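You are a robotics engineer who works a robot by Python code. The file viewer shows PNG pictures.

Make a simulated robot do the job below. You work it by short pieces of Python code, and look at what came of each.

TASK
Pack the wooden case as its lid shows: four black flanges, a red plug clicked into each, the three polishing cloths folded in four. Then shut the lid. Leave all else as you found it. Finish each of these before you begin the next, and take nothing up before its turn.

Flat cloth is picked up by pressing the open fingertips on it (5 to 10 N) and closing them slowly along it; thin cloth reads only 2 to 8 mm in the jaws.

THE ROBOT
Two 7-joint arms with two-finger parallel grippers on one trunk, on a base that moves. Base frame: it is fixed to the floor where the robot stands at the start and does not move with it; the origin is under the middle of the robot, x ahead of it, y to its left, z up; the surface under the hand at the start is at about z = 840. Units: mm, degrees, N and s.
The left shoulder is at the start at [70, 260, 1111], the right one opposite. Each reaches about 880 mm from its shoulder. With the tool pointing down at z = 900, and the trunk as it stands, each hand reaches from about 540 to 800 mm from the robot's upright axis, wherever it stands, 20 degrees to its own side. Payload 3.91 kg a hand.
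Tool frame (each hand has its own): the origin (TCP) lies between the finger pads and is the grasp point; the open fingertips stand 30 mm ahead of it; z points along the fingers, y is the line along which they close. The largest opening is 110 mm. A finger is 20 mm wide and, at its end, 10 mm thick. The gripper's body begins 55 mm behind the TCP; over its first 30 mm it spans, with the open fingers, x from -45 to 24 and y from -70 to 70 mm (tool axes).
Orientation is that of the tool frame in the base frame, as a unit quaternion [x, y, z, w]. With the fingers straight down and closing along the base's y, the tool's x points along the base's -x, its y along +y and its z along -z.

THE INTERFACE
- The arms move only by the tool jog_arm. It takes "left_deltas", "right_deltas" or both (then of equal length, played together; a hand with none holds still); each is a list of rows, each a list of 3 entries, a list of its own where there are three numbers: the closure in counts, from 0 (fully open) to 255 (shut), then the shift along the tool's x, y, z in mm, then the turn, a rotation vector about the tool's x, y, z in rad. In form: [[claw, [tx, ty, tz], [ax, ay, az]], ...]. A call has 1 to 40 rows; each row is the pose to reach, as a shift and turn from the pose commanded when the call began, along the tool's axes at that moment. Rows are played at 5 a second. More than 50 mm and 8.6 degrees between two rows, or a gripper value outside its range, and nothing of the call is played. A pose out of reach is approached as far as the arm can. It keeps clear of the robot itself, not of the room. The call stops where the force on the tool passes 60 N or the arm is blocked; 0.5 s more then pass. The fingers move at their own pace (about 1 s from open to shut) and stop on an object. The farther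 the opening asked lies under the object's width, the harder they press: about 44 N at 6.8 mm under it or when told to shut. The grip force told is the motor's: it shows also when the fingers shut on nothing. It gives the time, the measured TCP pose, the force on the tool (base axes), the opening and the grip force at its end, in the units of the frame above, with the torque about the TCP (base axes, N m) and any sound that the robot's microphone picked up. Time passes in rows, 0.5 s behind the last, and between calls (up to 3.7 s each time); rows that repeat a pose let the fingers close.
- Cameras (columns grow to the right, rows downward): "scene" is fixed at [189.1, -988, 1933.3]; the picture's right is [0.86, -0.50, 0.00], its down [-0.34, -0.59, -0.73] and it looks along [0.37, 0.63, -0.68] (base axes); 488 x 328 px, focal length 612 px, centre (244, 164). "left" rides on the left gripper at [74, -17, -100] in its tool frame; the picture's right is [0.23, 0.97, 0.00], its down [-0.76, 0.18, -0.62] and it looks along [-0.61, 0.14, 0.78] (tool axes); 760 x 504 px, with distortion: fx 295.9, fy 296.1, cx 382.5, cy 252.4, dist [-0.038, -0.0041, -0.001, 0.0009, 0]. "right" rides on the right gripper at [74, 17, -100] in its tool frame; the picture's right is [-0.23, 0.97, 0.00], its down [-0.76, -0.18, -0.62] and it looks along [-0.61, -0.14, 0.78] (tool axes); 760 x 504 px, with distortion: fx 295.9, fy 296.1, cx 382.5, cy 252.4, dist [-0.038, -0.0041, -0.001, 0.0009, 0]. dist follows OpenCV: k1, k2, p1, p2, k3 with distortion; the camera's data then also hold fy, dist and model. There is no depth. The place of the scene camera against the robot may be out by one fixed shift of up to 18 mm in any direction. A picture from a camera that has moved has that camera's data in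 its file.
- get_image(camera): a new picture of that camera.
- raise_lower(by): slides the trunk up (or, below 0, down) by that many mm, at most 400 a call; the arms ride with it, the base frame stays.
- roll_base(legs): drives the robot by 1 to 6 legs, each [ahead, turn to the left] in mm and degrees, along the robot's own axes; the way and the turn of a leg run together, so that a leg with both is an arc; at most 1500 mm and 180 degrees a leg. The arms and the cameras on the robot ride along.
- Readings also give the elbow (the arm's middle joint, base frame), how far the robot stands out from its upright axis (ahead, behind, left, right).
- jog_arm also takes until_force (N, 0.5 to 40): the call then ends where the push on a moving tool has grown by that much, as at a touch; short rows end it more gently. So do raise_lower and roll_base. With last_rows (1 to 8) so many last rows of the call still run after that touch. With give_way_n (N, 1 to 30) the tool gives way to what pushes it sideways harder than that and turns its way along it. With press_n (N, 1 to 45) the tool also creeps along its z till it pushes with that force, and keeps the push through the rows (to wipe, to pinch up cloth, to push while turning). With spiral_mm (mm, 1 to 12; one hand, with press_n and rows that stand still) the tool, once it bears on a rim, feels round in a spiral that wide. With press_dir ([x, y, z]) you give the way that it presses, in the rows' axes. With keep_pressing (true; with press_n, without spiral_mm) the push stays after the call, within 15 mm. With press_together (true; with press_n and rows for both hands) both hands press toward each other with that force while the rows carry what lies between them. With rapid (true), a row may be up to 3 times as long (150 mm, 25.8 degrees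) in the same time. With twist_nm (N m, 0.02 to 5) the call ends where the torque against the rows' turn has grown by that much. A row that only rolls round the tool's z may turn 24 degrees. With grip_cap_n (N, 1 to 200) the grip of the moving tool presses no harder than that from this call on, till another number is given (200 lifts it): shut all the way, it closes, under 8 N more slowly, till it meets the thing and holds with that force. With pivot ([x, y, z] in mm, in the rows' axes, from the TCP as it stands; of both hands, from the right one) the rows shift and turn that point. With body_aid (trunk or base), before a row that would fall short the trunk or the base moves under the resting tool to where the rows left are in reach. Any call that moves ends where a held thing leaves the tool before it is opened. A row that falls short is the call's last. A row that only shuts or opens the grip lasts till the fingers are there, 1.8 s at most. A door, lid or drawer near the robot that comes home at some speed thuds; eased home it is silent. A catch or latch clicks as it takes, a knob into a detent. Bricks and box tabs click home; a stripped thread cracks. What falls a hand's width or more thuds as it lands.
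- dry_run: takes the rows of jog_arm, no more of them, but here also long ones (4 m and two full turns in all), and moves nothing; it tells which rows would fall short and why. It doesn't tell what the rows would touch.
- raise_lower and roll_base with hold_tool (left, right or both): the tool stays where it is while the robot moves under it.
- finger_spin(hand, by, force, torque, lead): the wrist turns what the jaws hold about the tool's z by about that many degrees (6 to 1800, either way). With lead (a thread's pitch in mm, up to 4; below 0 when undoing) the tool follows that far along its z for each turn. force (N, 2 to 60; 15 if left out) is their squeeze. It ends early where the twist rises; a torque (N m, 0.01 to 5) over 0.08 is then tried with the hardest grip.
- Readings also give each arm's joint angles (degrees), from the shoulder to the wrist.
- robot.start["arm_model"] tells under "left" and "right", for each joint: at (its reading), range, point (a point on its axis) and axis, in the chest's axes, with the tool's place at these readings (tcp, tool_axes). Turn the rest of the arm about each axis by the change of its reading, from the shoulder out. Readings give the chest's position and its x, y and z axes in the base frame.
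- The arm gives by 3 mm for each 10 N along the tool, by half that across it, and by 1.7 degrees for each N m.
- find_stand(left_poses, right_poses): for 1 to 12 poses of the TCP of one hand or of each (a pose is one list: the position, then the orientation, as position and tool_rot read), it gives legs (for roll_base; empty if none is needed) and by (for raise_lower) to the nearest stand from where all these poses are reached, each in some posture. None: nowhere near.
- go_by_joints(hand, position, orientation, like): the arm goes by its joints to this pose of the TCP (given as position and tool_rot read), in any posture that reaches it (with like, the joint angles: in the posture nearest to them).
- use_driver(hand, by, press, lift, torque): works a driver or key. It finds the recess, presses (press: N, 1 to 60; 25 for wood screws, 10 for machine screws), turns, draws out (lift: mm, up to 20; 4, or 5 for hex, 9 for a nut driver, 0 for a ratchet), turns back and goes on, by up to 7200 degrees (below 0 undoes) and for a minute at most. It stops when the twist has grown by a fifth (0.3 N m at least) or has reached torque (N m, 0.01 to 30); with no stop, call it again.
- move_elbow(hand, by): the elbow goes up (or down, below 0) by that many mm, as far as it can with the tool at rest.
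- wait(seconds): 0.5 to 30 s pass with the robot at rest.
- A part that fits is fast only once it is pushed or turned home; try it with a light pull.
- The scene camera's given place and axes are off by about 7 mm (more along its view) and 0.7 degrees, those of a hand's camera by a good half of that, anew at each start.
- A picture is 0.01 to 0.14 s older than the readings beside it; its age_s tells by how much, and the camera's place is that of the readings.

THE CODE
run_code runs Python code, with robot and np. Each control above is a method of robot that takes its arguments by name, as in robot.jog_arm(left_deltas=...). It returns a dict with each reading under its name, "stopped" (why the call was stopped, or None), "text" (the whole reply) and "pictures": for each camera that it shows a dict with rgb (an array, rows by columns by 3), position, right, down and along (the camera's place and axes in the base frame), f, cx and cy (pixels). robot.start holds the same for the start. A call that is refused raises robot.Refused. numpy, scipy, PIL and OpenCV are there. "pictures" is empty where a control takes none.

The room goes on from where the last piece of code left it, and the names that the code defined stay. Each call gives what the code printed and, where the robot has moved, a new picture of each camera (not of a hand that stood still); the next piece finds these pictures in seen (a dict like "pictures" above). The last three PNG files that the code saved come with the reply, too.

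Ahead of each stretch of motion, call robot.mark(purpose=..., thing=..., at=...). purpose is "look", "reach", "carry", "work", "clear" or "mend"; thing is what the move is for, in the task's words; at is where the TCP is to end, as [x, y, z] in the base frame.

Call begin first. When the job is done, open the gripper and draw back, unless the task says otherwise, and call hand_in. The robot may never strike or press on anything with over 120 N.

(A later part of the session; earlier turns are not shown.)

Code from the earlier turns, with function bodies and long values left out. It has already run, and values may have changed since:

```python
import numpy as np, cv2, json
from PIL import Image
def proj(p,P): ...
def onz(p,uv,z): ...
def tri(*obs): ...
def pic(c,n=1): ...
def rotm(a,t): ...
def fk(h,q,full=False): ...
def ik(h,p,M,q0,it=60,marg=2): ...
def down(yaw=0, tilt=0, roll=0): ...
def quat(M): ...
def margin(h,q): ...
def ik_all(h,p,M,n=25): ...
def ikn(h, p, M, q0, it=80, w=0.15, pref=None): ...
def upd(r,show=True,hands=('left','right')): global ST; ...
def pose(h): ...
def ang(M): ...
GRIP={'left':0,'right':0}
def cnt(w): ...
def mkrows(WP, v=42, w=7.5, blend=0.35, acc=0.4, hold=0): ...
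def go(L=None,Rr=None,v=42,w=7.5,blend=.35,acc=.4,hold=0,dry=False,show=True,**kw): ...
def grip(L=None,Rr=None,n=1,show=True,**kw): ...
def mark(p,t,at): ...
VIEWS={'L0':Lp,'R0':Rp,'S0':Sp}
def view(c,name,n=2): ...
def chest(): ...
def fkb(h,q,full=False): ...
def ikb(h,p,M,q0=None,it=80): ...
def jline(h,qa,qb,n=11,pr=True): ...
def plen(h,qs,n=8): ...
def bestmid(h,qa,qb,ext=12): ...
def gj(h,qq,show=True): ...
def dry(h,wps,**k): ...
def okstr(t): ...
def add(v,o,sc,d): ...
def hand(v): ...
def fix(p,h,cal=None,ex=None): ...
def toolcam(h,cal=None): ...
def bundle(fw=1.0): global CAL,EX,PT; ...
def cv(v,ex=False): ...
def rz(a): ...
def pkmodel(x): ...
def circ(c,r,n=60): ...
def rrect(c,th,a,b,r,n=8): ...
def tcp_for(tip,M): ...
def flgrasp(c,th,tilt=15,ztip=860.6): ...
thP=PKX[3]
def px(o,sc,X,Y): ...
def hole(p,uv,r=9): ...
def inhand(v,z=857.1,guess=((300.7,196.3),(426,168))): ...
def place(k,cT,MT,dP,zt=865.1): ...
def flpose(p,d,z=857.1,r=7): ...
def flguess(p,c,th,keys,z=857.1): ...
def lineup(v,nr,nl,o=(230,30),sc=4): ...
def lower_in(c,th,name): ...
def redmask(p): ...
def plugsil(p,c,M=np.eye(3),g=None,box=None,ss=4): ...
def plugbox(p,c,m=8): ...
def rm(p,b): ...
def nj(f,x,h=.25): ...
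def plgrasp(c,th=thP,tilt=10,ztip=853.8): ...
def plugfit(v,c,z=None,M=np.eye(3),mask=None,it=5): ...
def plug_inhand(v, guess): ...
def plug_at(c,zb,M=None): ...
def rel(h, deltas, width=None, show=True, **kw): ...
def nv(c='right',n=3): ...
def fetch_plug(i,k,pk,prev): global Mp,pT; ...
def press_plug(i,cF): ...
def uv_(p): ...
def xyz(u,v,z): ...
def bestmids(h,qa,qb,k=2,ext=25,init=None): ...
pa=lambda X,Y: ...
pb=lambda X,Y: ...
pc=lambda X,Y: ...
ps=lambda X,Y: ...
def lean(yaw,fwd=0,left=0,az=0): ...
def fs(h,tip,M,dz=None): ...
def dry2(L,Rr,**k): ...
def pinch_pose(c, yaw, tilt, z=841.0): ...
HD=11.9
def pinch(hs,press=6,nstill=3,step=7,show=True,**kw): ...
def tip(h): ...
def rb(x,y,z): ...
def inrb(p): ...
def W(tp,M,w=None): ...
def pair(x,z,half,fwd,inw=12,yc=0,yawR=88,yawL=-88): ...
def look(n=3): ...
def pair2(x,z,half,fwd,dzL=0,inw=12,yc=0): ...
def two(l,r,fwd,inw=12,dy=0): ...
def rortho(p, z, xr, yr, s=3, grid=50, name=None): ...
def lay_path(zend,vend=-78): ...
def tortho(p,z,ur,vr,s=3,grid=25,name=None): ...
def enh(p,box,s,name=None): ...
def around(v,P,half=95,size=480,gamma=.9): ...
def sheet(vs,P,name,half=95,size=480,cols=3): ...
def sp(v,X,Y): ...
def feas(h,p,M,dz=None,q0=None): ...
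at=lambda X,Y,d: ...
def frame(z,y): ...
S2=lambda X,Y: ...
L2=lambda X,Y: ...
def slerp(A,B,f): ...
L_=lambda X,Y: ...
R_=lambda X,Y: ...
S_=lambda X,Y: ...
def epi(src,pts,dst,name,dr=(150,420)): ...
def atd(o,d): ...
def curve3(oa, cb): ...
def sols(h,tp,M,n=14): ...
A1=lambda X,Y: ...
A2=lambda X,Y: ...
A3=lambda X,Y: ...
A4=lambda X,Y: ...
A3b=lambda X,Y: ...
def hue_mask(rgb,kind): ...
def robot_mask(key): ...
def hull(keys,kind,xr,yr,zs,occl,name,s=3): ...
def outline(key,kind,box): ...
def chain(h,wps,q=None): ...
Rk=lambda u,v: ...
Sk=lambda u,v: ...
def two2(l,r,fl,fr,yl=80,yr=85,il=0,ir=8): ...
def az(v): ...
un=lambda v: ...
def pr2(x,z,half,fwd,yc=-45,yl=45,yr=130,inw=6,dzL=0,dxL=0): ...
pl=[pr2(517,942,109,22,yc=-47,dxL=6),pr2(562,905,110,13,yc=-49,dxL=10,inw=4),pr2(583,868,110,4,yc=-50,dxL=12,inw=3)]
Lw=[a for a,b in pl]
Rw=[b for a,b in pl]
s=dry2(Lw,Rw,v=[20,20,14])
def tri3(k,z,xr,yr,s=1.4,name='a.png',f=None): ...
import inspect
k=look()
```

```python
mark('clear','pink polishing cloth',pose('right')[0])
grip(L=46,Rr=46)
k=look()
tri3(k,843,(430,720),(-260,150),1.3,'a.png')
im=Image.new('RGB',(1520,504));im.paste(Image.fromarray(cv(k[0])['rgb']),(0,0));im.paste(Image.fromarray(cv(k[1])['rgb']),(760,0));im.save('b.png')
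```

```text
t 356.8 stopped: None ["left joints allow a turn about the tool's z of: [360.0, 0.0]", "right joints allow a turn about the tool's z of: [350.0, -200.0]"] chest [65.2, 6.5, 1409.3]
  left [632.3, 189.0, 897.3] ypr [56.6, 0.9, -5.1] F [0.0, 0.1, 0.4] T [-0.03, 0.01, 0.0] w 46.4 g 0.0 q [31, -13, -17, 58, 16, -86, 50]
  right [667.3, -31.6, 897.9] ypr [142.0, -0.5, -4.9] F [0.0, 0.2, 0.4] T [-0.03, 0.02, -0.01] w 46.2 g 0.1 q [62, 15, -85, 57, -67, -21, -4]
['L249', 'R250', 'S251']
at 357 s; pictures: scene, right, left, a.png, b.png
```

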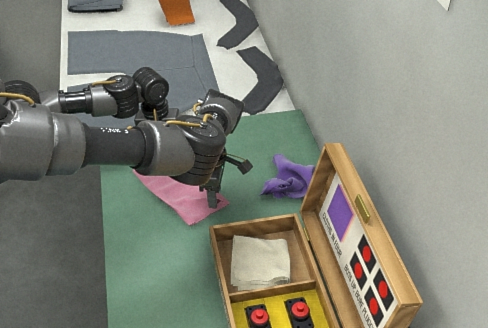

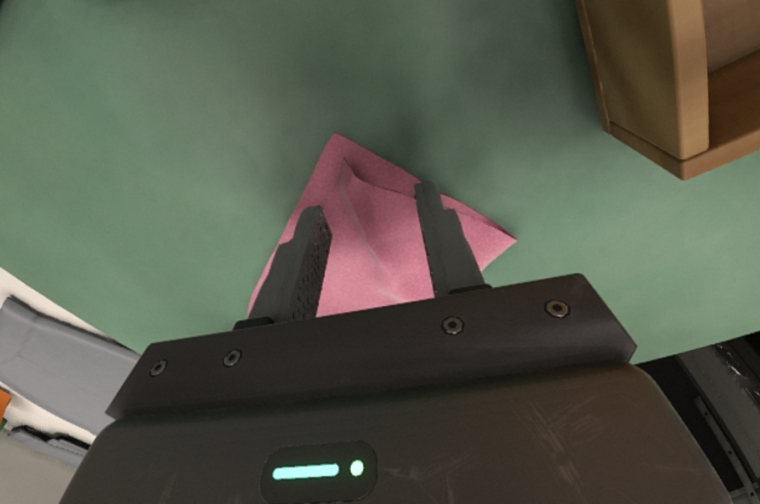

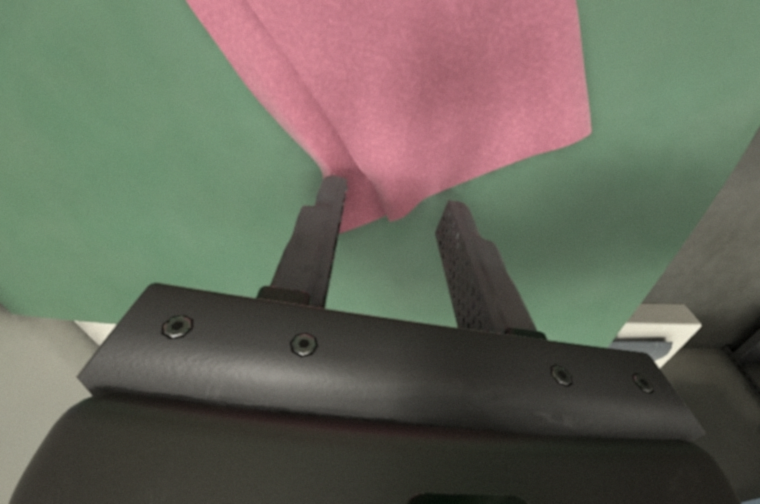

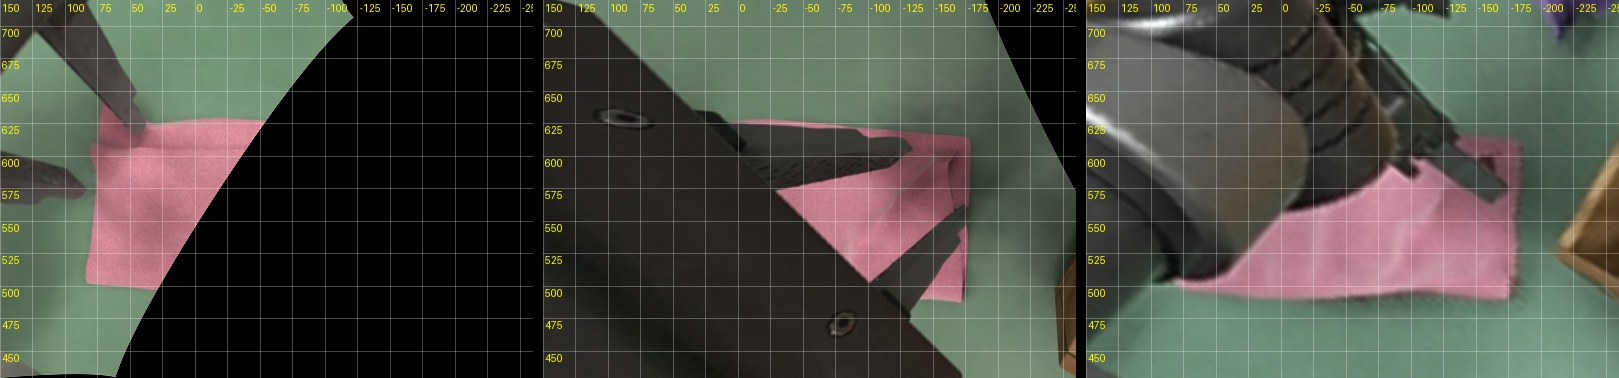

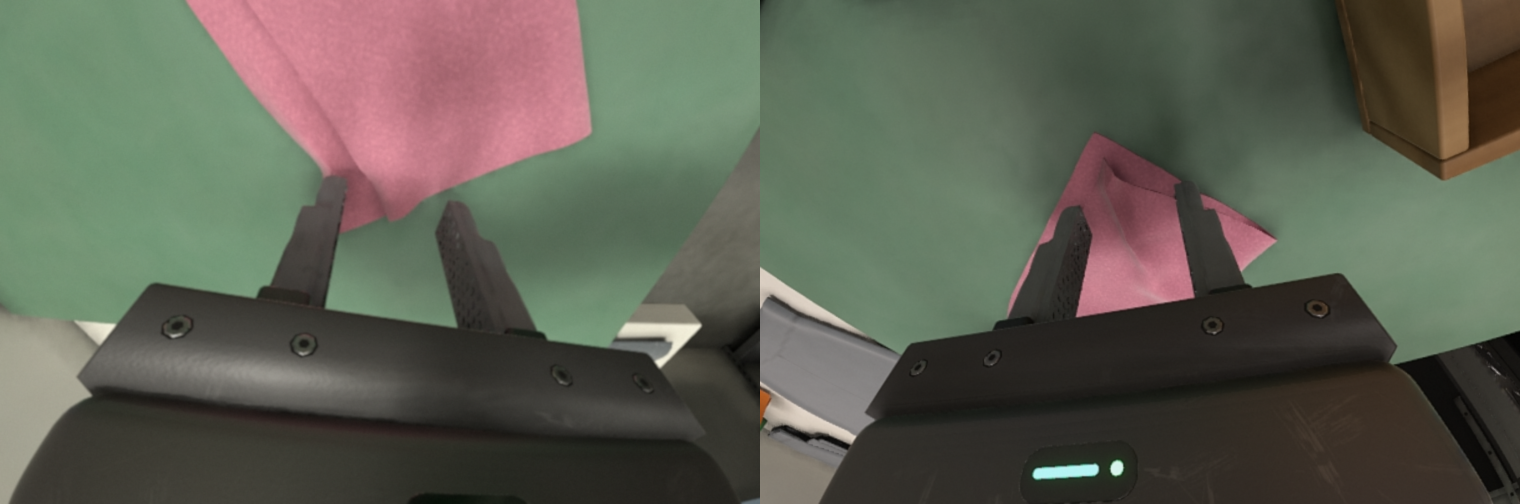

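```python
Y0=HD-3.5
def front_path(Y2,dz=0,vc=-33,du=0):
    return [W(xyz(575+du,vc,1022+dz),lean(Y2,28,0,thP)),W(xyz(595+du,vc,985+dz),lean(Y2,24,0,thP)),W(xyz(657+du,vc,955+dz),lean(Y2,16,0,thP)),W(xyz(725+du,vc,902+dz),lean(Y2,6,0,thP)),W(xyz(757+du,vc,862+dz),lean(Y2,-3,0,thP))]
for y0,y2 in((Y0,thP+90),(Y0,thP-90),(Y0+180,thP+270),(Y0+180,thP+90)):
    ym=(142+y0)/2
    P=[W(rb(578,-145,915),down(142+(y0-142)*.15)),W(rb(570,-100,930),down(ym)),W(rb(559,-49,905),down(y0)),W(rb(559,-49,842),down(y0)),W(rb(555,-55,950),lean(y0,10,0,HD)),W(rb(540,-140,1015),lean((y0+y2)/2,22,0,HD-10))]+front_path(y2,8)
    print(round(y0),round(y2),dry('right',P)[:500]);print()
print(inrb(xyz(575,-33,1022)),inrb(xyz(757,-33,862)))
```

```text
8 72 [21] right hand would fall short: row 11 (row 11: the arm would meet the other arm; short by 3.0 mm and 0.0 degrees; another posture of the arm reaches the last pose; with body_aid the robot looks for a place from which the rows are in reach)

8 -108 [24] right hand would fall short: row 11, 16 (row 11: the arm would meet the other arm; short by 3.0 mm and 0.0 degrees; another posture of the arm reaches the last pose; with body_aid the robot looks for a place from which the rows are in reach)

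188 252 [29] every row is in reach

188 72 [35] every row is in reach

[ 414.32 -312.   1022.  ] [ 571.36 -403.99  862.  ]
at 357 s; pictures: scene
```

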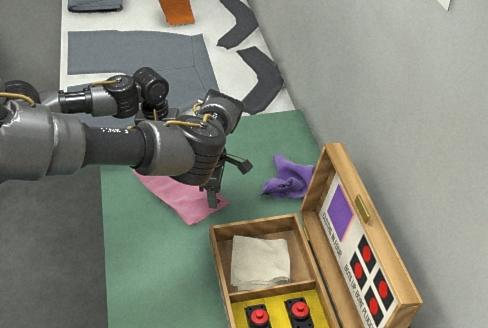

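```python
Pp=rb(765,-200,855)
sheet(['R238','L134','L177','L178','R126','S251'],Pp,'a.png',half=130,size=520)
print(Pp)
for v in ['R238','L134','L177','L178','R126','R78','R69','R62','L40','R93']:
    print(v,inrb(cv(v)['position']).round())
```

```text
Traceback (most recent call last):
  File "code191", line 2, in <module>
    sheet(['R238','L134','L177','L178','R126','S251'],Pp,'a.png',half=130,size=520)
    ~~~~~^^^^^^^^^^^^^^^^^^^^^^^^^^^^^^^^^^^^^^^^^^^^^^^^^^^^^^^^^^^^^^^^^^^^^^^^^^
  File "code85", line 9, in sheet
    a,box,sc=around(v,np.array(P,float),half,size);o=(i%cols*(size+10),i//cols*(size+10));im.paste(a,o);info[v]=(box,sc,o)
             ~~~~~~^^^^^^^^^^^^^^^^^^^^^^^^^^^^^^^
  File "code85", line 3, in around
    p=cv(v);c=proj(p,P);d=np.linalg.norm(P-p['position']);r=int(half*p['f']/d*(1+((c-[p['cx'],p['cy']])**2).sum()/p['f']**2)**.75)
  File "code20", line 2, in cv
    def cv(v,ex=False): return fix(VIEWS[v],hand(v),None,EX.get(v) if ex else None)
                                   ~~~~~^^^
KeyError: 'L178'
at 357 s; pictures: none, as the robot has not moved
```

```python
Pp=rb(765,-200,855)
good=[]
for v in VIEWS:
    if v[0]=='S' or int(''.join(c for c in v[1:] if c.isdigit()) or 0)<100: continue
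    p=cv(v);m=hue_mask(p['rgb'],'purple');c=proj(p,Pp)
    if np.isnan(c).any() or not(0<c[0]<760 and 0<c[1]<504): continue
    x0,y0=int(c[0]),int(c[1]);n=m[max(0,y0-90):y0+90,max(0,x0-90):x0+90].astype(bool).sum()
    if n>1500: good.append((n,v,inrb(p['position']).round().tolist()))
good.sort(reverse=True)
for g in good[:25]: print(g)
sheet([g[1] for g in good[:5]]+['S251'],Pp,'a.png',half=130,size=520)
```

```text
(np.int64(11644), 'R238', [588.0, -238.0, 1227.0])
(np.int64(7317), 'L134', [604.0, 38.0, 1322.0])
(np.int64(7129), 'R126', [362.0, -81.0, 971.0])
(np.int64(7122), 'R129', [362.0, -81.0, 970.0])
(np.int64(7108), 'R132', [362.0, -81.0, 970.0])
(np.int64(7039), 'L177', [628.0, 0.0, 1342.0])
(np.int64(7038), 'L180', [628.0, 0.0, 1342.0])
(np.int64(6971), 'R196', [385.0, -59.0, 954.0])
(np.int64(6965), 'R193', [385.0, -59.0, 954.0])
(np.int64(6948), 'R187', [385.0, -58.0, 954.0])
(np.int64(6944), 'R181', [385.0, -59.0, 954.0])
(np.int64(6928), 'R184', [385.0, -58.0, 954.0])
(np.int64(6927), 'R178', [385.0, -59.0, 954.0])
(np.int64(6926), 'R190', [385.0, -59.0, 954.0])
(np.int64(5628), 'L116', [557.0, 103.0, 925.0])
(np.int64(4255), 'L113', [520.0, 124.0, 920.0])
(np.int64(4215), 'L159', [561.0, -11.0, 1357.0])
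(np.int64(4118), 'L156', [561.0, -11.0, 1357.0])
(np.int64(4114), 'L153', [561.0, -11.0, 1357.0])
(np.int64(4053), 'L240', [390.0, 15.0, 1051.0])
(np.int64(3470), 'L162', [561.0, -11.0, 1357.0])
(np.int64(3045), 'L195', [579.0, 112.0, 1241.0])
(np.int64(3042), 'L192', [579.0, 112.0, 1241.0])
(np.int64(2654), 'L137', [604.0, 38.0, 1322.0])
(np.int64(2600), 'L150', [561.0, -11.0, 1357.0])
at 357 s; pictures: a.png
```

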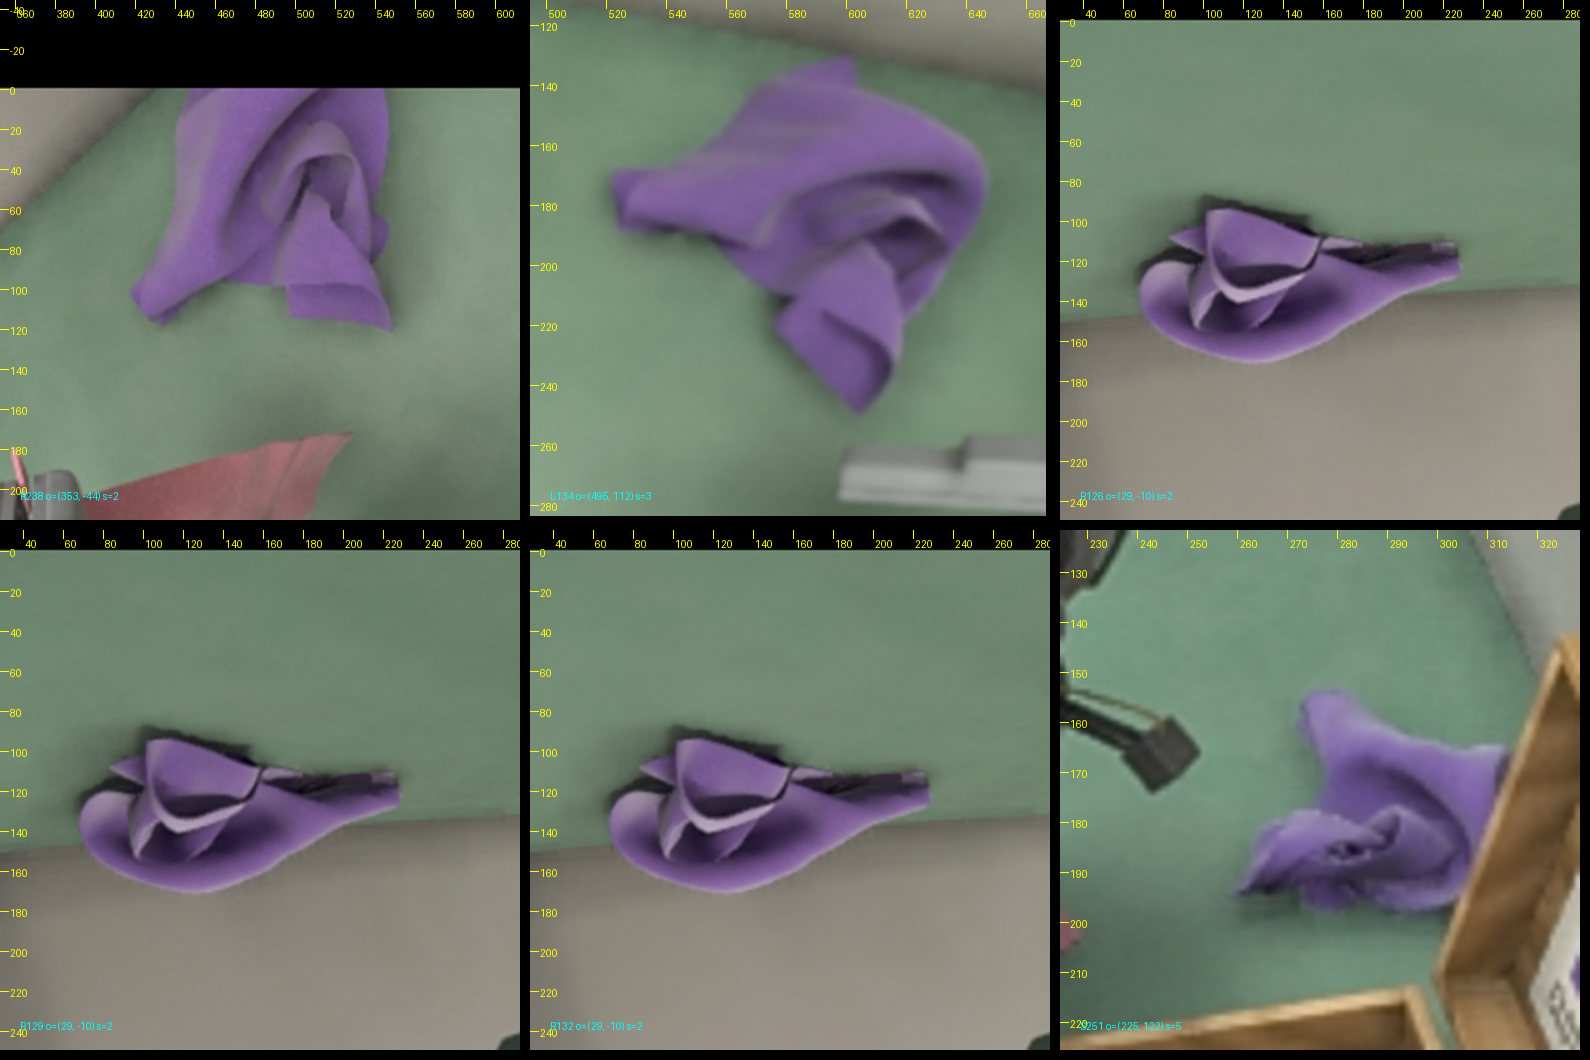

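```python
Y1=Y0+180
PL=[W(rb(597,75,915),lean(45+HD,6,-3,HD),46),W(rb(600,140,960),lean(5+HD,12,0,HD),46),W(rb(600,185,975),lean(-35+HD,15,0,HD),46)]
PR=[W(rb(580,-155,912),down(148),46),W(rb(570,-105,925),down(168),46),W(rb(560,-52,912),down(Y1),46)]
s=dry2(PL,PR);print(s);assert 'fall short' not in s
mark('reach','pink polishing cloth',PR[-1][0])
go(L=PL,Rr=PR)
k=look()
tri3(k,845,(430,720),(-260,150),1.3,'a.png')
```

```text
[15] every row is in reach
t 362.3 stopped: None ["left joints allow a turn about the tool's z of: [300.0, -70.0]", "right joints allow a turn about the tool's z of: [220.0, -170.0]"] chest [65.3, 6.9, 1409.5]
  left [607.2, 310.3, 1004.4] ypr [-23.9, 12.0, 8.5] F [-0.1, -0.2, 0.4] T [0.01, 0.01, 0.0] w 46.4 g 0.1 q [75, 24, -94, 83, -70, -24, 111]
  right [624.2, 72.0, 942.0] ypr [-172.0, 0.1, 0.2] F [0.0, 0.1, 0.4] T [-0.03, 0.0, -0.01] w 46.2 g 0.1 q [73, -1, -103, 55, -70, -7, -30]
['L252', 'R253', 'S254']
at 362 s; pictures: scene, right, left, a.png
```

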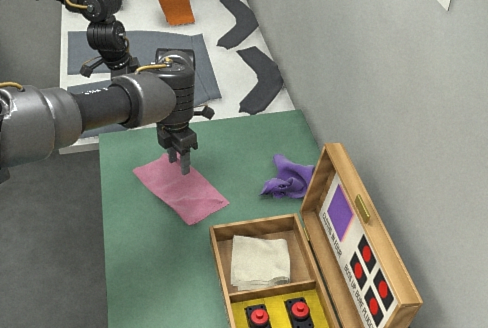

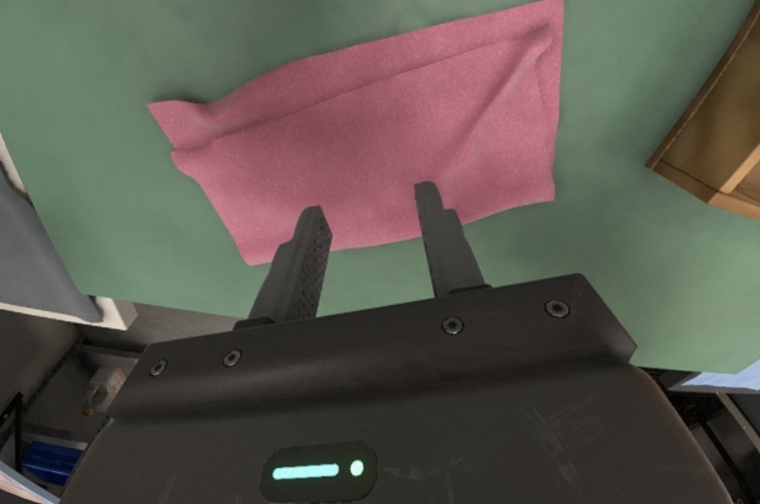

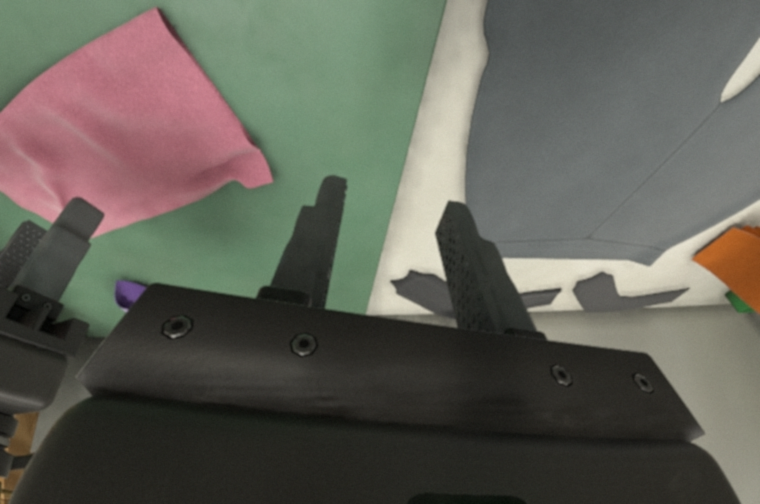

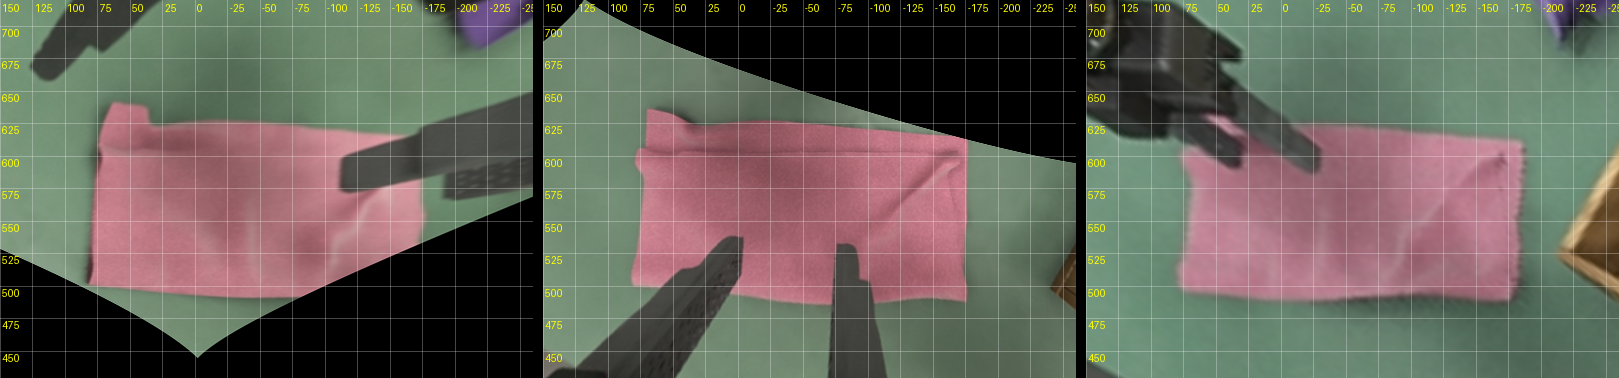

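```python
a=enh(cv('L252'),(0,0,300,250),3);b=enh(cv('R253'),(130,0,580,280),2);c=enh(cv('S254'),(120,140,245,235),7)
im=Image.new('RGB',(1800,1420));im.paste(a,(0,0));im.paste(b,(900,0));im.paste(c,(0,750));im.save('a.png')
```

```text
at 362 s; pictures: a.png
```

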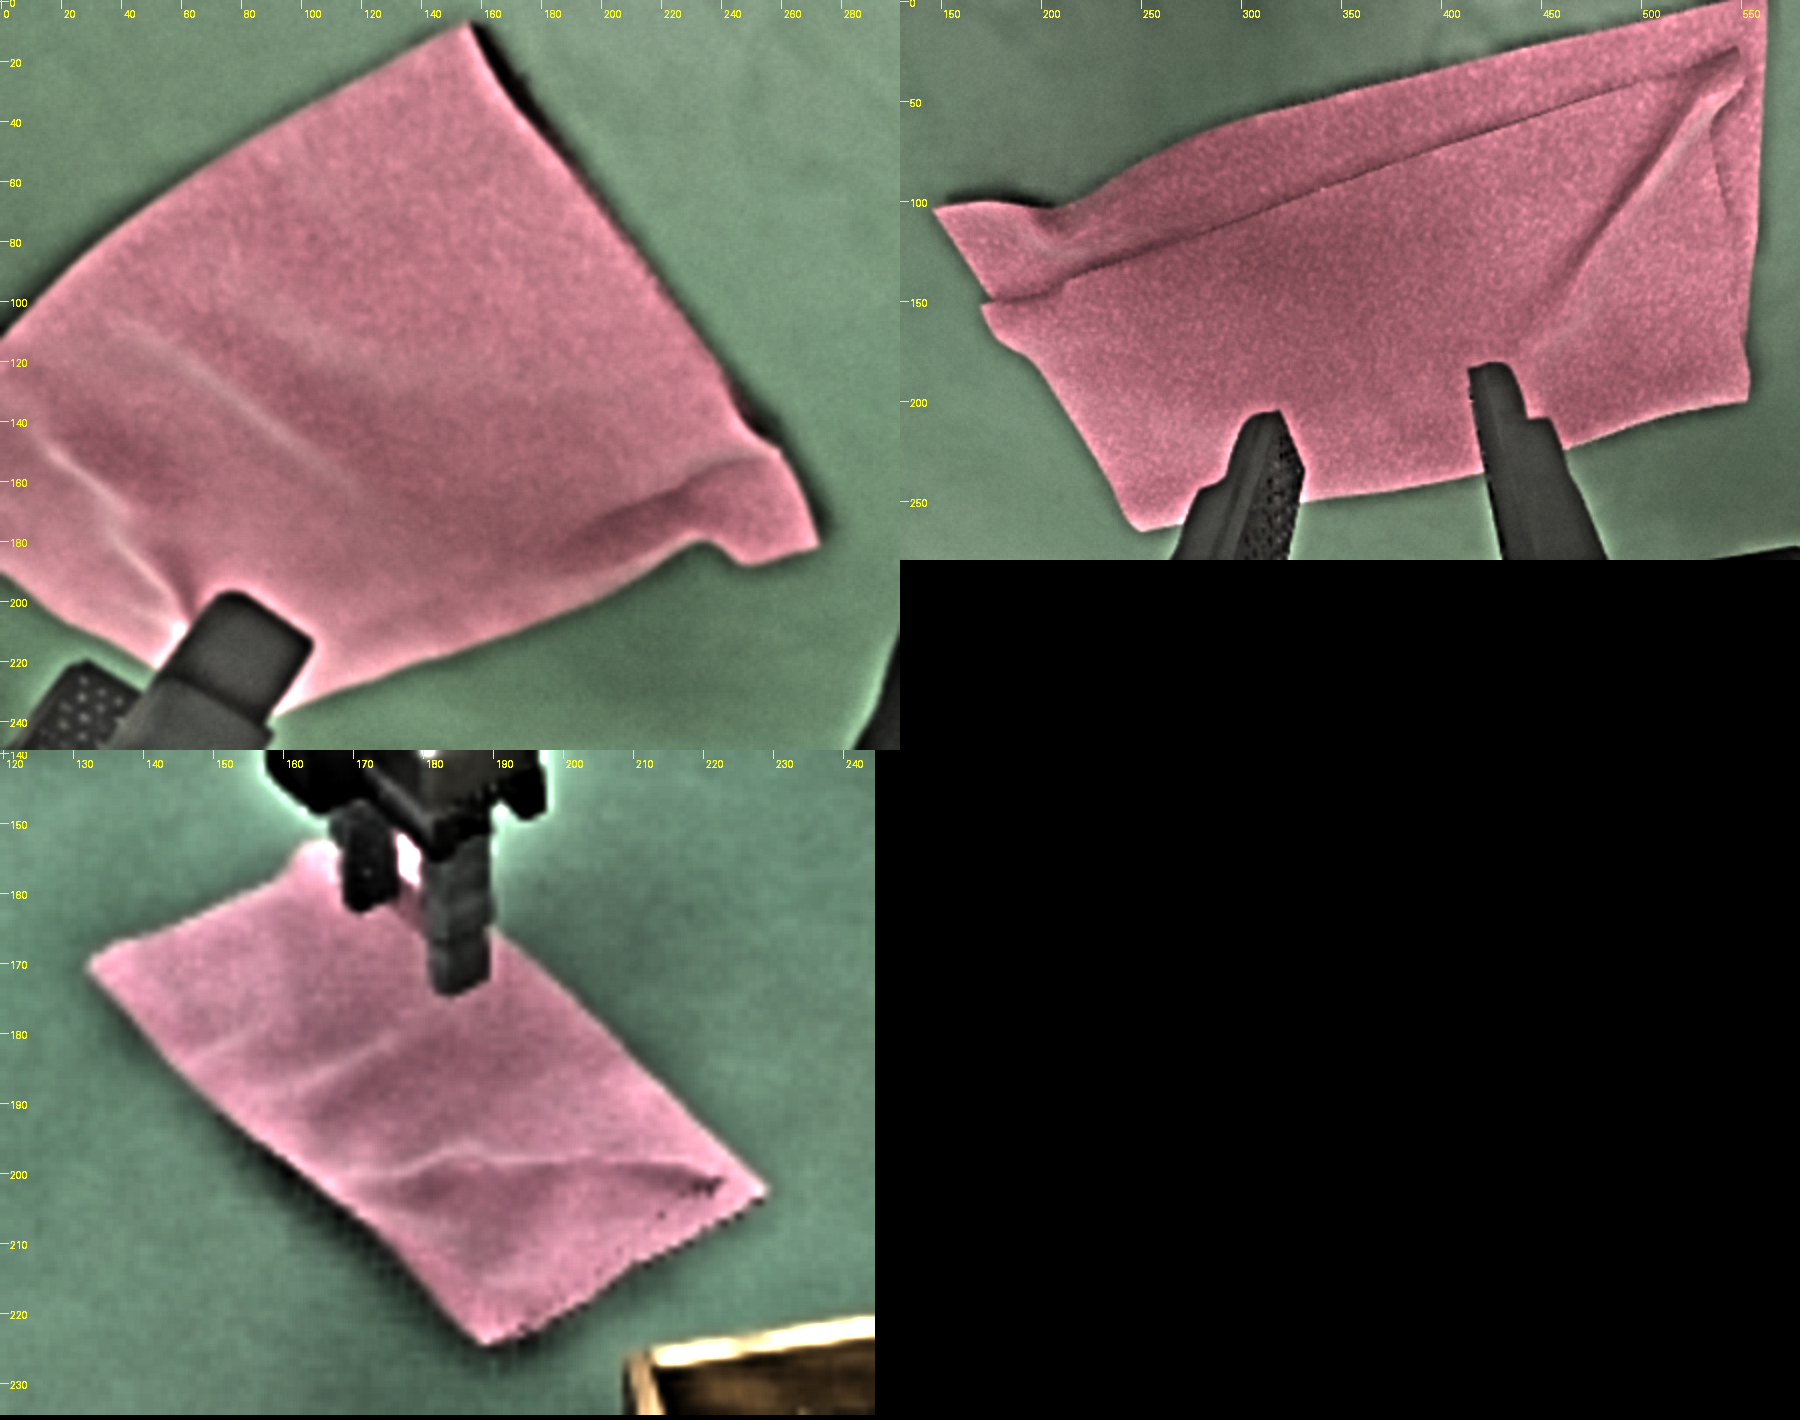

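```python
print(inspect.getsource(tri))
L_,R_,S_=cv('L252'),cv('R253'),cv('S254')
for n,o in dict(lowL=[(L_,(272,181)),(R_,(146,104))],topL=[(L_,(258,149)),(R_,(170,152))],foldL=[(L_,(156,7)),(R_,(250,264))],ridge=[(L_,(247,187)),(R_,(180,101))]).items():
    r=tri(o);r=r[0] if isinstance(r,tuple) else r
    print(n,inrb(r).round(1))
for n,uv,z in(('lowR',(563,-1),842),('topR',(548,23),848),('foldR',(553,199),846),('farMid',(360,42),842),('topMid',(360,86),845),('foldMid',(385,243),848)):
    print(n,inrb(onz(R_,uv,z)).round(1))
for n,uv,z in(('lowR',(229-1,202-2),842),('foldR',(189-1,224-2),844),('foldL',(132-1,170-2),846)):
    print('S',n,inrb(onz(S_,uv,z)).round(1))
```

```text
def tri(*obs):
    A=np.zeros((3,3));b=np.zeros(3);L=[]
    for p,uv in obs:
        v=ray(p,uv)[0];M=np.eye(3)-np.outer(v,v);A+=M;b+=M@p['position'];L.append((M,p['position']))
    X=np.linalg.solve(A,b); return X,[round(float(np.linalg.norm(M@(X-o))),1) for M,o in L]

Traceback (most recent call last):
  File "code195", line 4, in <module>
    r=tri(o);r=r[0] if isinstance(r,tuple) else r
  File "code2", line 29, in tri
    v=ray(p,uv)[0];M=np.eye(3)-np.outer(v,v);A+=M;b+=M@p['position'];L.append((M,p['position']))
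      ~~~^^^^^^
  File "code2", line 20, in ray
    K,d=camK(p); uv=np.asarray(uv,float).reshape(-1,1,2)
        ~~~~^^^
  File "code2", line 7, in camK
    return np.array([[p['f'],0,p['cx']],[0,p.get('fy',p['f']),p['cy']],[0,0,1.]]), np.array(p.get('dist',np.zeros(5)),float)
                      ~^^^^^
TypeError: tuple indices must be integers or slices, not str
at 362 s; pictures: none, as the robot has not moved
```

```python
for n,o in dict(lowL=[(L_,(272,181)),(R_,(146,104))],topL=[(L_,(258,149)),(R_,(170,152))],foldL=[(L_,(156,7)),(R_,(250,264))],ridge=[(L_,(247,187)),(R_,(180,101))]).items():
    r=tri(*o);print(n,inrb(r[0]).round(1),r[1])
for n,uv,z in(('lowR',(563,-1),842),('topR',(548,23),848),('foldR',(553,199),846),('farMid',(360,42),842),('topMid',(360,86),845),('foldMid',(385,243),848)):
    print(n,inrb(np.ravel(onz(R_,uv,z))).round(1))
for n,uv,z in(('lowR',(229-1,202-2),842),('foldR',(189-1,224-2),844),('foldL',(132-1,170-2),846)):
    print('S',n,inrb(np.ravel(onz(S_,uv,z))).round(1))
```

```text
lowL [637.1  66.4 850. ] [0.7, 0.7]
topL [606.9  75.  846.8] [0.1, 0.1]
foldL [501.2  81.2 843.2] [0.4, 0.4]
ridge [631.4  43.3 852.6] [0.6, 0.6]
lowR [ 613.  -177.8  842. ]
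topR [ 604.7 -167.1  848. ]
foldR [ 490.  -174.6  846. ]
farMid [624.7 -67.4 842. ]
topMid [604.1 -60.3 845. ]
foldMid [490.1 -41.4 848. ]
S lowR [ 616.3 -173.9  842. ]
S foldR [ 494.5 -167.   844. ]
S foldL [500.1  84.4 846. ]
at 362 s; pictures: none, as the robot has not moved
```

```python
P=[W(rb(555.5,-48.5,850),down(Y1),46)]
s=dry('right',P);assert 'every row' in s,s
mark('reach','pink polishing cloth',P[-1][0])
go(Rr=P,show=False)
pinch(['right'],6,4)
k=look()
tri3(k,845,(430,720),(-260,150),1.3,'a.png')
```

```text
t 366.7 stopped: None ["right joints allow a turn about the tool's z of: [320.0, -160.0]"] chest [64.7, 6.8, 1409.5]
  right [618.7, 74.0, 872.6] ypr [-171.5, -0.0, -0.3] F [0.8, 0.1, 5.9] T [0.04, 0.06, -0.02] w 3.0 g 44.0 q [66, -6, -107, 40, -62, -5, -38]
['L255', 'R256', 'S257']
at 367 s; pictures: scene, right, a.png
```

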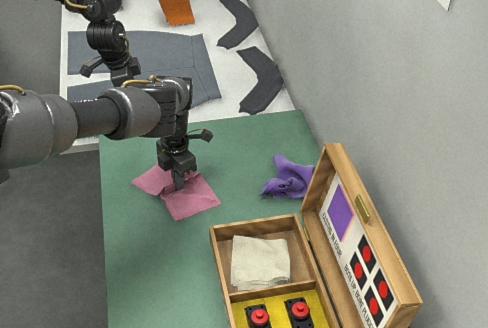

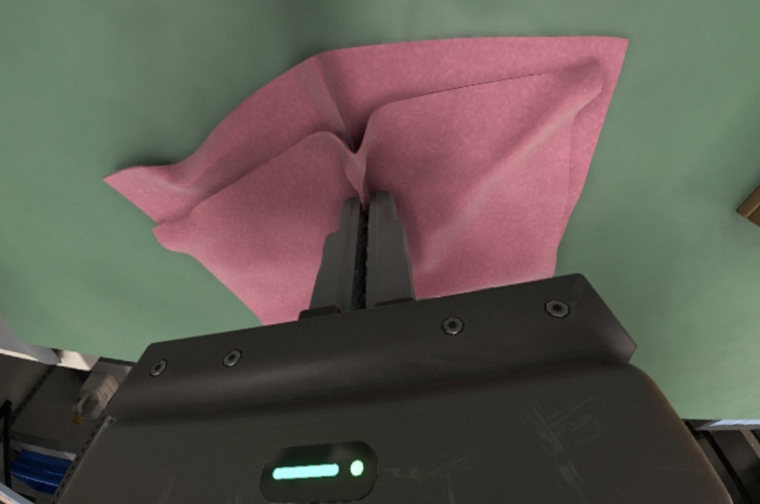

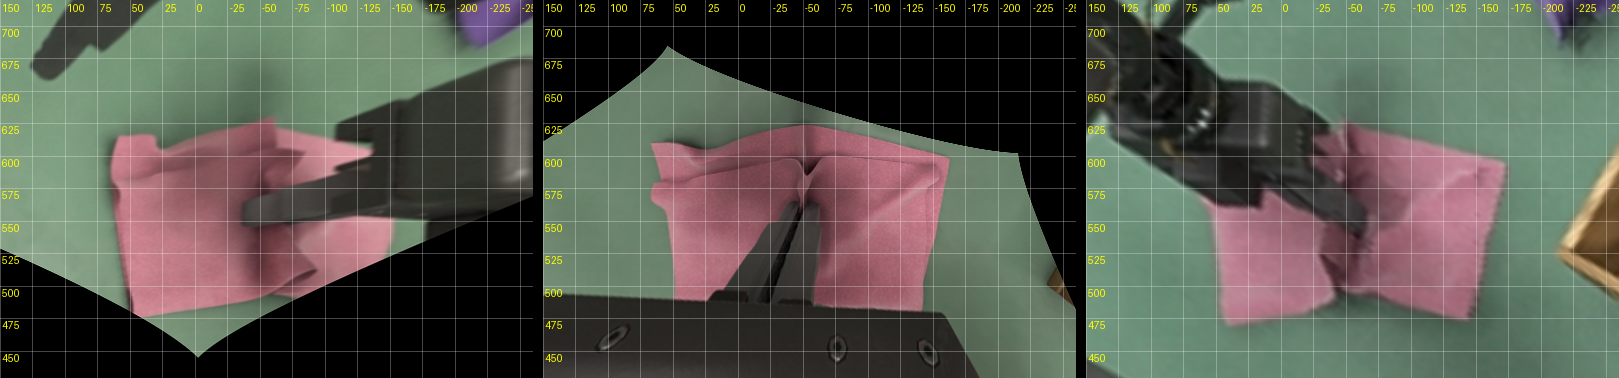

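```python
Y2b=thP+270
FP=front_path(Y2b,9)
P=[W(rb(555,-49,900),down(Y1)),W(rb(553,-55,975),lean(Y1,12,0,HD)),W(xyz(562,190,1020),lean(Y1+20,24,0,HD-8)),W(xyz(570,60,1030),lean(Y1+50,28,0,thP+8)),FP[0]]
s=dry('right',P+FP[1:]);print(s);assert 'every row' in s
mark('carry','pink polishing cloth',P[-1][0])
go(Rr=P,v=[26,30,34,34,30],w=6.5)
k=look()
sheet(k,tip('right')-[0,0,60],'a.png',half=130,size=560)
```

```text
[22] every row is in reach
t 370.9 stopped: None ["right joints allow a turn about the tool's z of: [200.0, -140.0]"] chest [65.4, 6.4, 1409.5]
  right [522.8, -209.2, 1055.4] ypr [-108.5, -0.2, 27.9] F [0.1, 0.6, -0.3] T [-0.05, 0.0, -0.1] w 3.0 g 44.0 q [98, 22, -140, 138, -76, -45, -30]
['L258', 'R259', 'S260']
Traceback (most recent call last):
  File "code198", line 8, in <module>
    sheet(k,tip('right')-[0,0,60],'a.png',half=130,size=560)
    ~~~~~^^^^^^^^^^^^^^^^^^^^^^^^^^^^^^^^^^^^^^^^^^^^^^^^^^^
  File "code85", line 9, in sheet
    a,box,sc=around(v,np.array(P,float),half,size);o=(i%cols*(size+10),i//cols*(size+10));im.paste(a,o);info[v]=(box,sc,o)
             ~~~~~~^^^^^^^^^^^^^^^^^^^^^^^^^^^^^^^
  File "code85", line 3, in around
    p=cv(v);c=proj(p,P);d=np.linalg.norm(P-p['position']);r=int(half*p['f']/d*(1+((c-[p['cx'],p['cy']])**2).sum()/p['f']**2)**.75)
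                                                            ~~~^^^^^^^^^^^^^^^^^^^^^^^^^^^^^^^^^^^^^^^^^^^^^^^^^^^^^^^^^^^^^^^^^^^
ValueError: cannot convert float NaN to integer
at 372 s; pictures: scene, right
```

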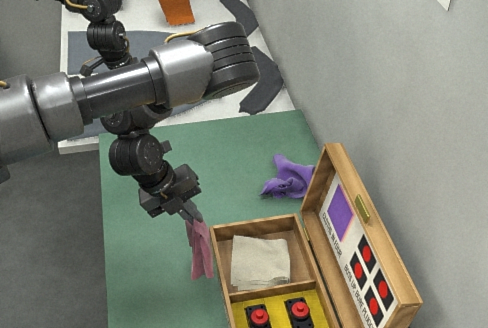

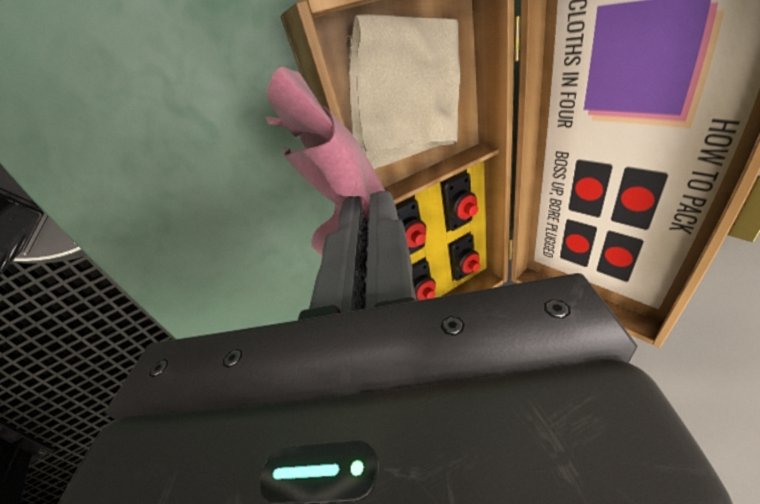

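```python
a=enh(cv('R259'),(240,0,500,280),3);b=enh(cv('S260'),(170,195,310,300),7)
im=Image.new('RGB',(1770,840));im.paste(a,(0,0));im.paste(b,(790,0));im.save('a.png')
tri3(['R259','S260'],858,(590,840),(-150,100),3,'b.png',f=tortho)
```

```text
at 372 s; pictures: a.png, b.png
```

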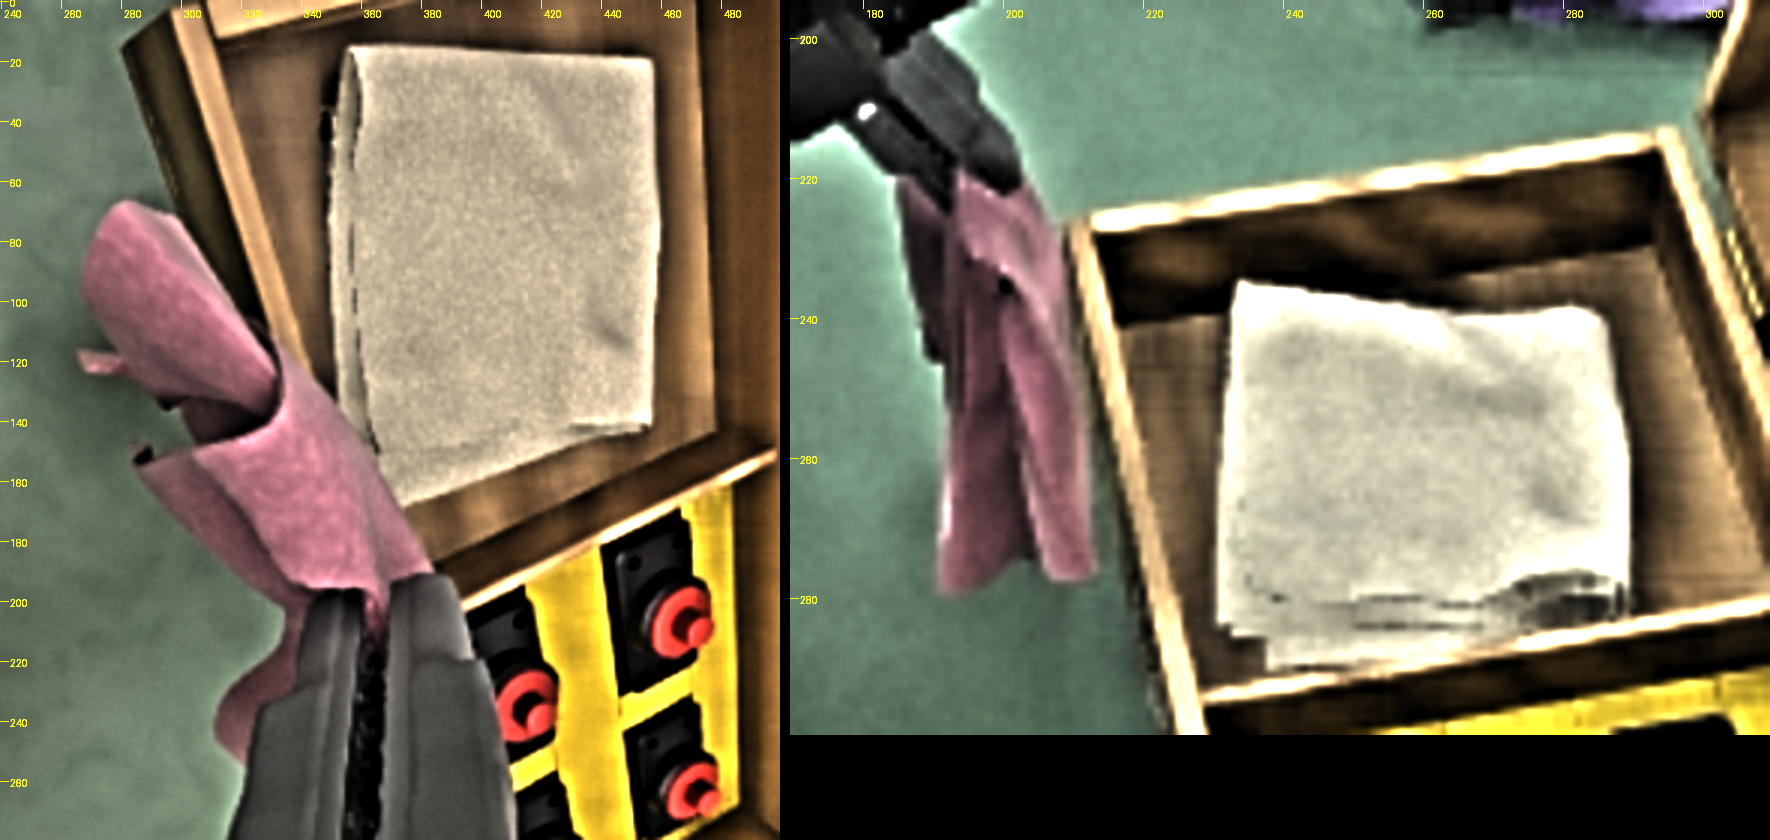

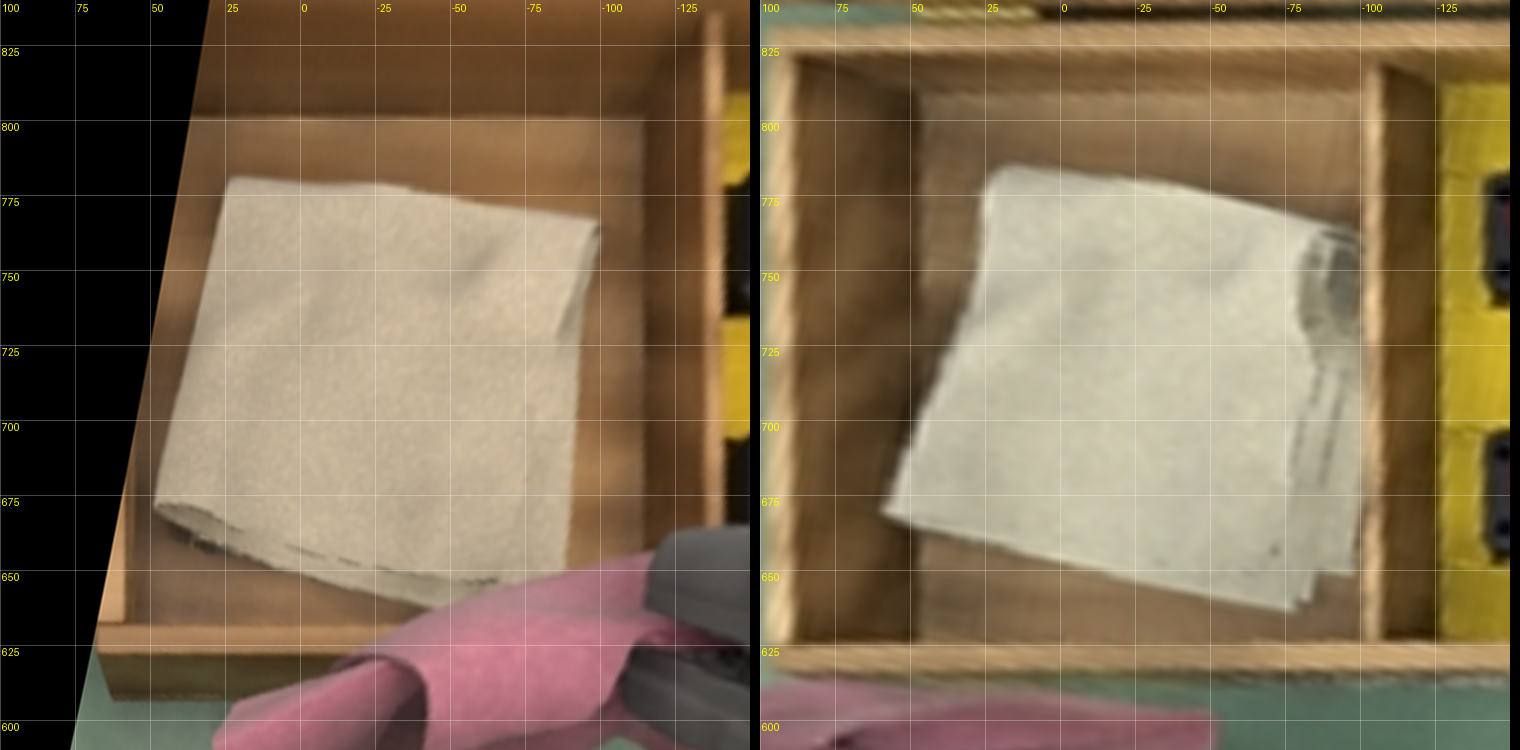

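```python
FP=front_path(Y2b,12,vc=-36,du=4)
P=[W(xyz(597,-35,990),lean(Y2b,24,0,thP)),W(xyz(659,-36,958),lean(Y2b,16,0,thP)),W(xyz(728,-36,911),lean(Y2b,6,0,thP)),FP[4]]
s=dry('right',P);print(s);assert 'every row' in s
mark('carry','pink polishing cloth',P[-1][0])
go(Rr=P,v=[22,18,16,12],w=5)
k=look()
a=enh(cv(k[1]),(100,0,600,330),2);b=enh(cv(k[2]),(190,195,330,310),6)
im=Image.new('RGB',(1850,700));im.paste(a,(0,0));im.paste(b,(1010,0));im.save('a.png')
```

```text
[9] every row is in reach
t 375.9 stopped: None ["right joints allow a turn about the tool's z of: [360.0, -60.0]"] chest [65.3, 6.7, 1408.8]
  right [712.0, -274.6, 904.5] ypr [-108.3, 0.3, -2.6] F [0.2, -0.1, 0.2] T [0.0, 0.0, -0.02] w 3.0 g 44.3 q [77, 31, -125, 54, -50, 15, -118]
['L261', 'R262', 'S263']
at 376 s; pictures: scene, right, a.png
```

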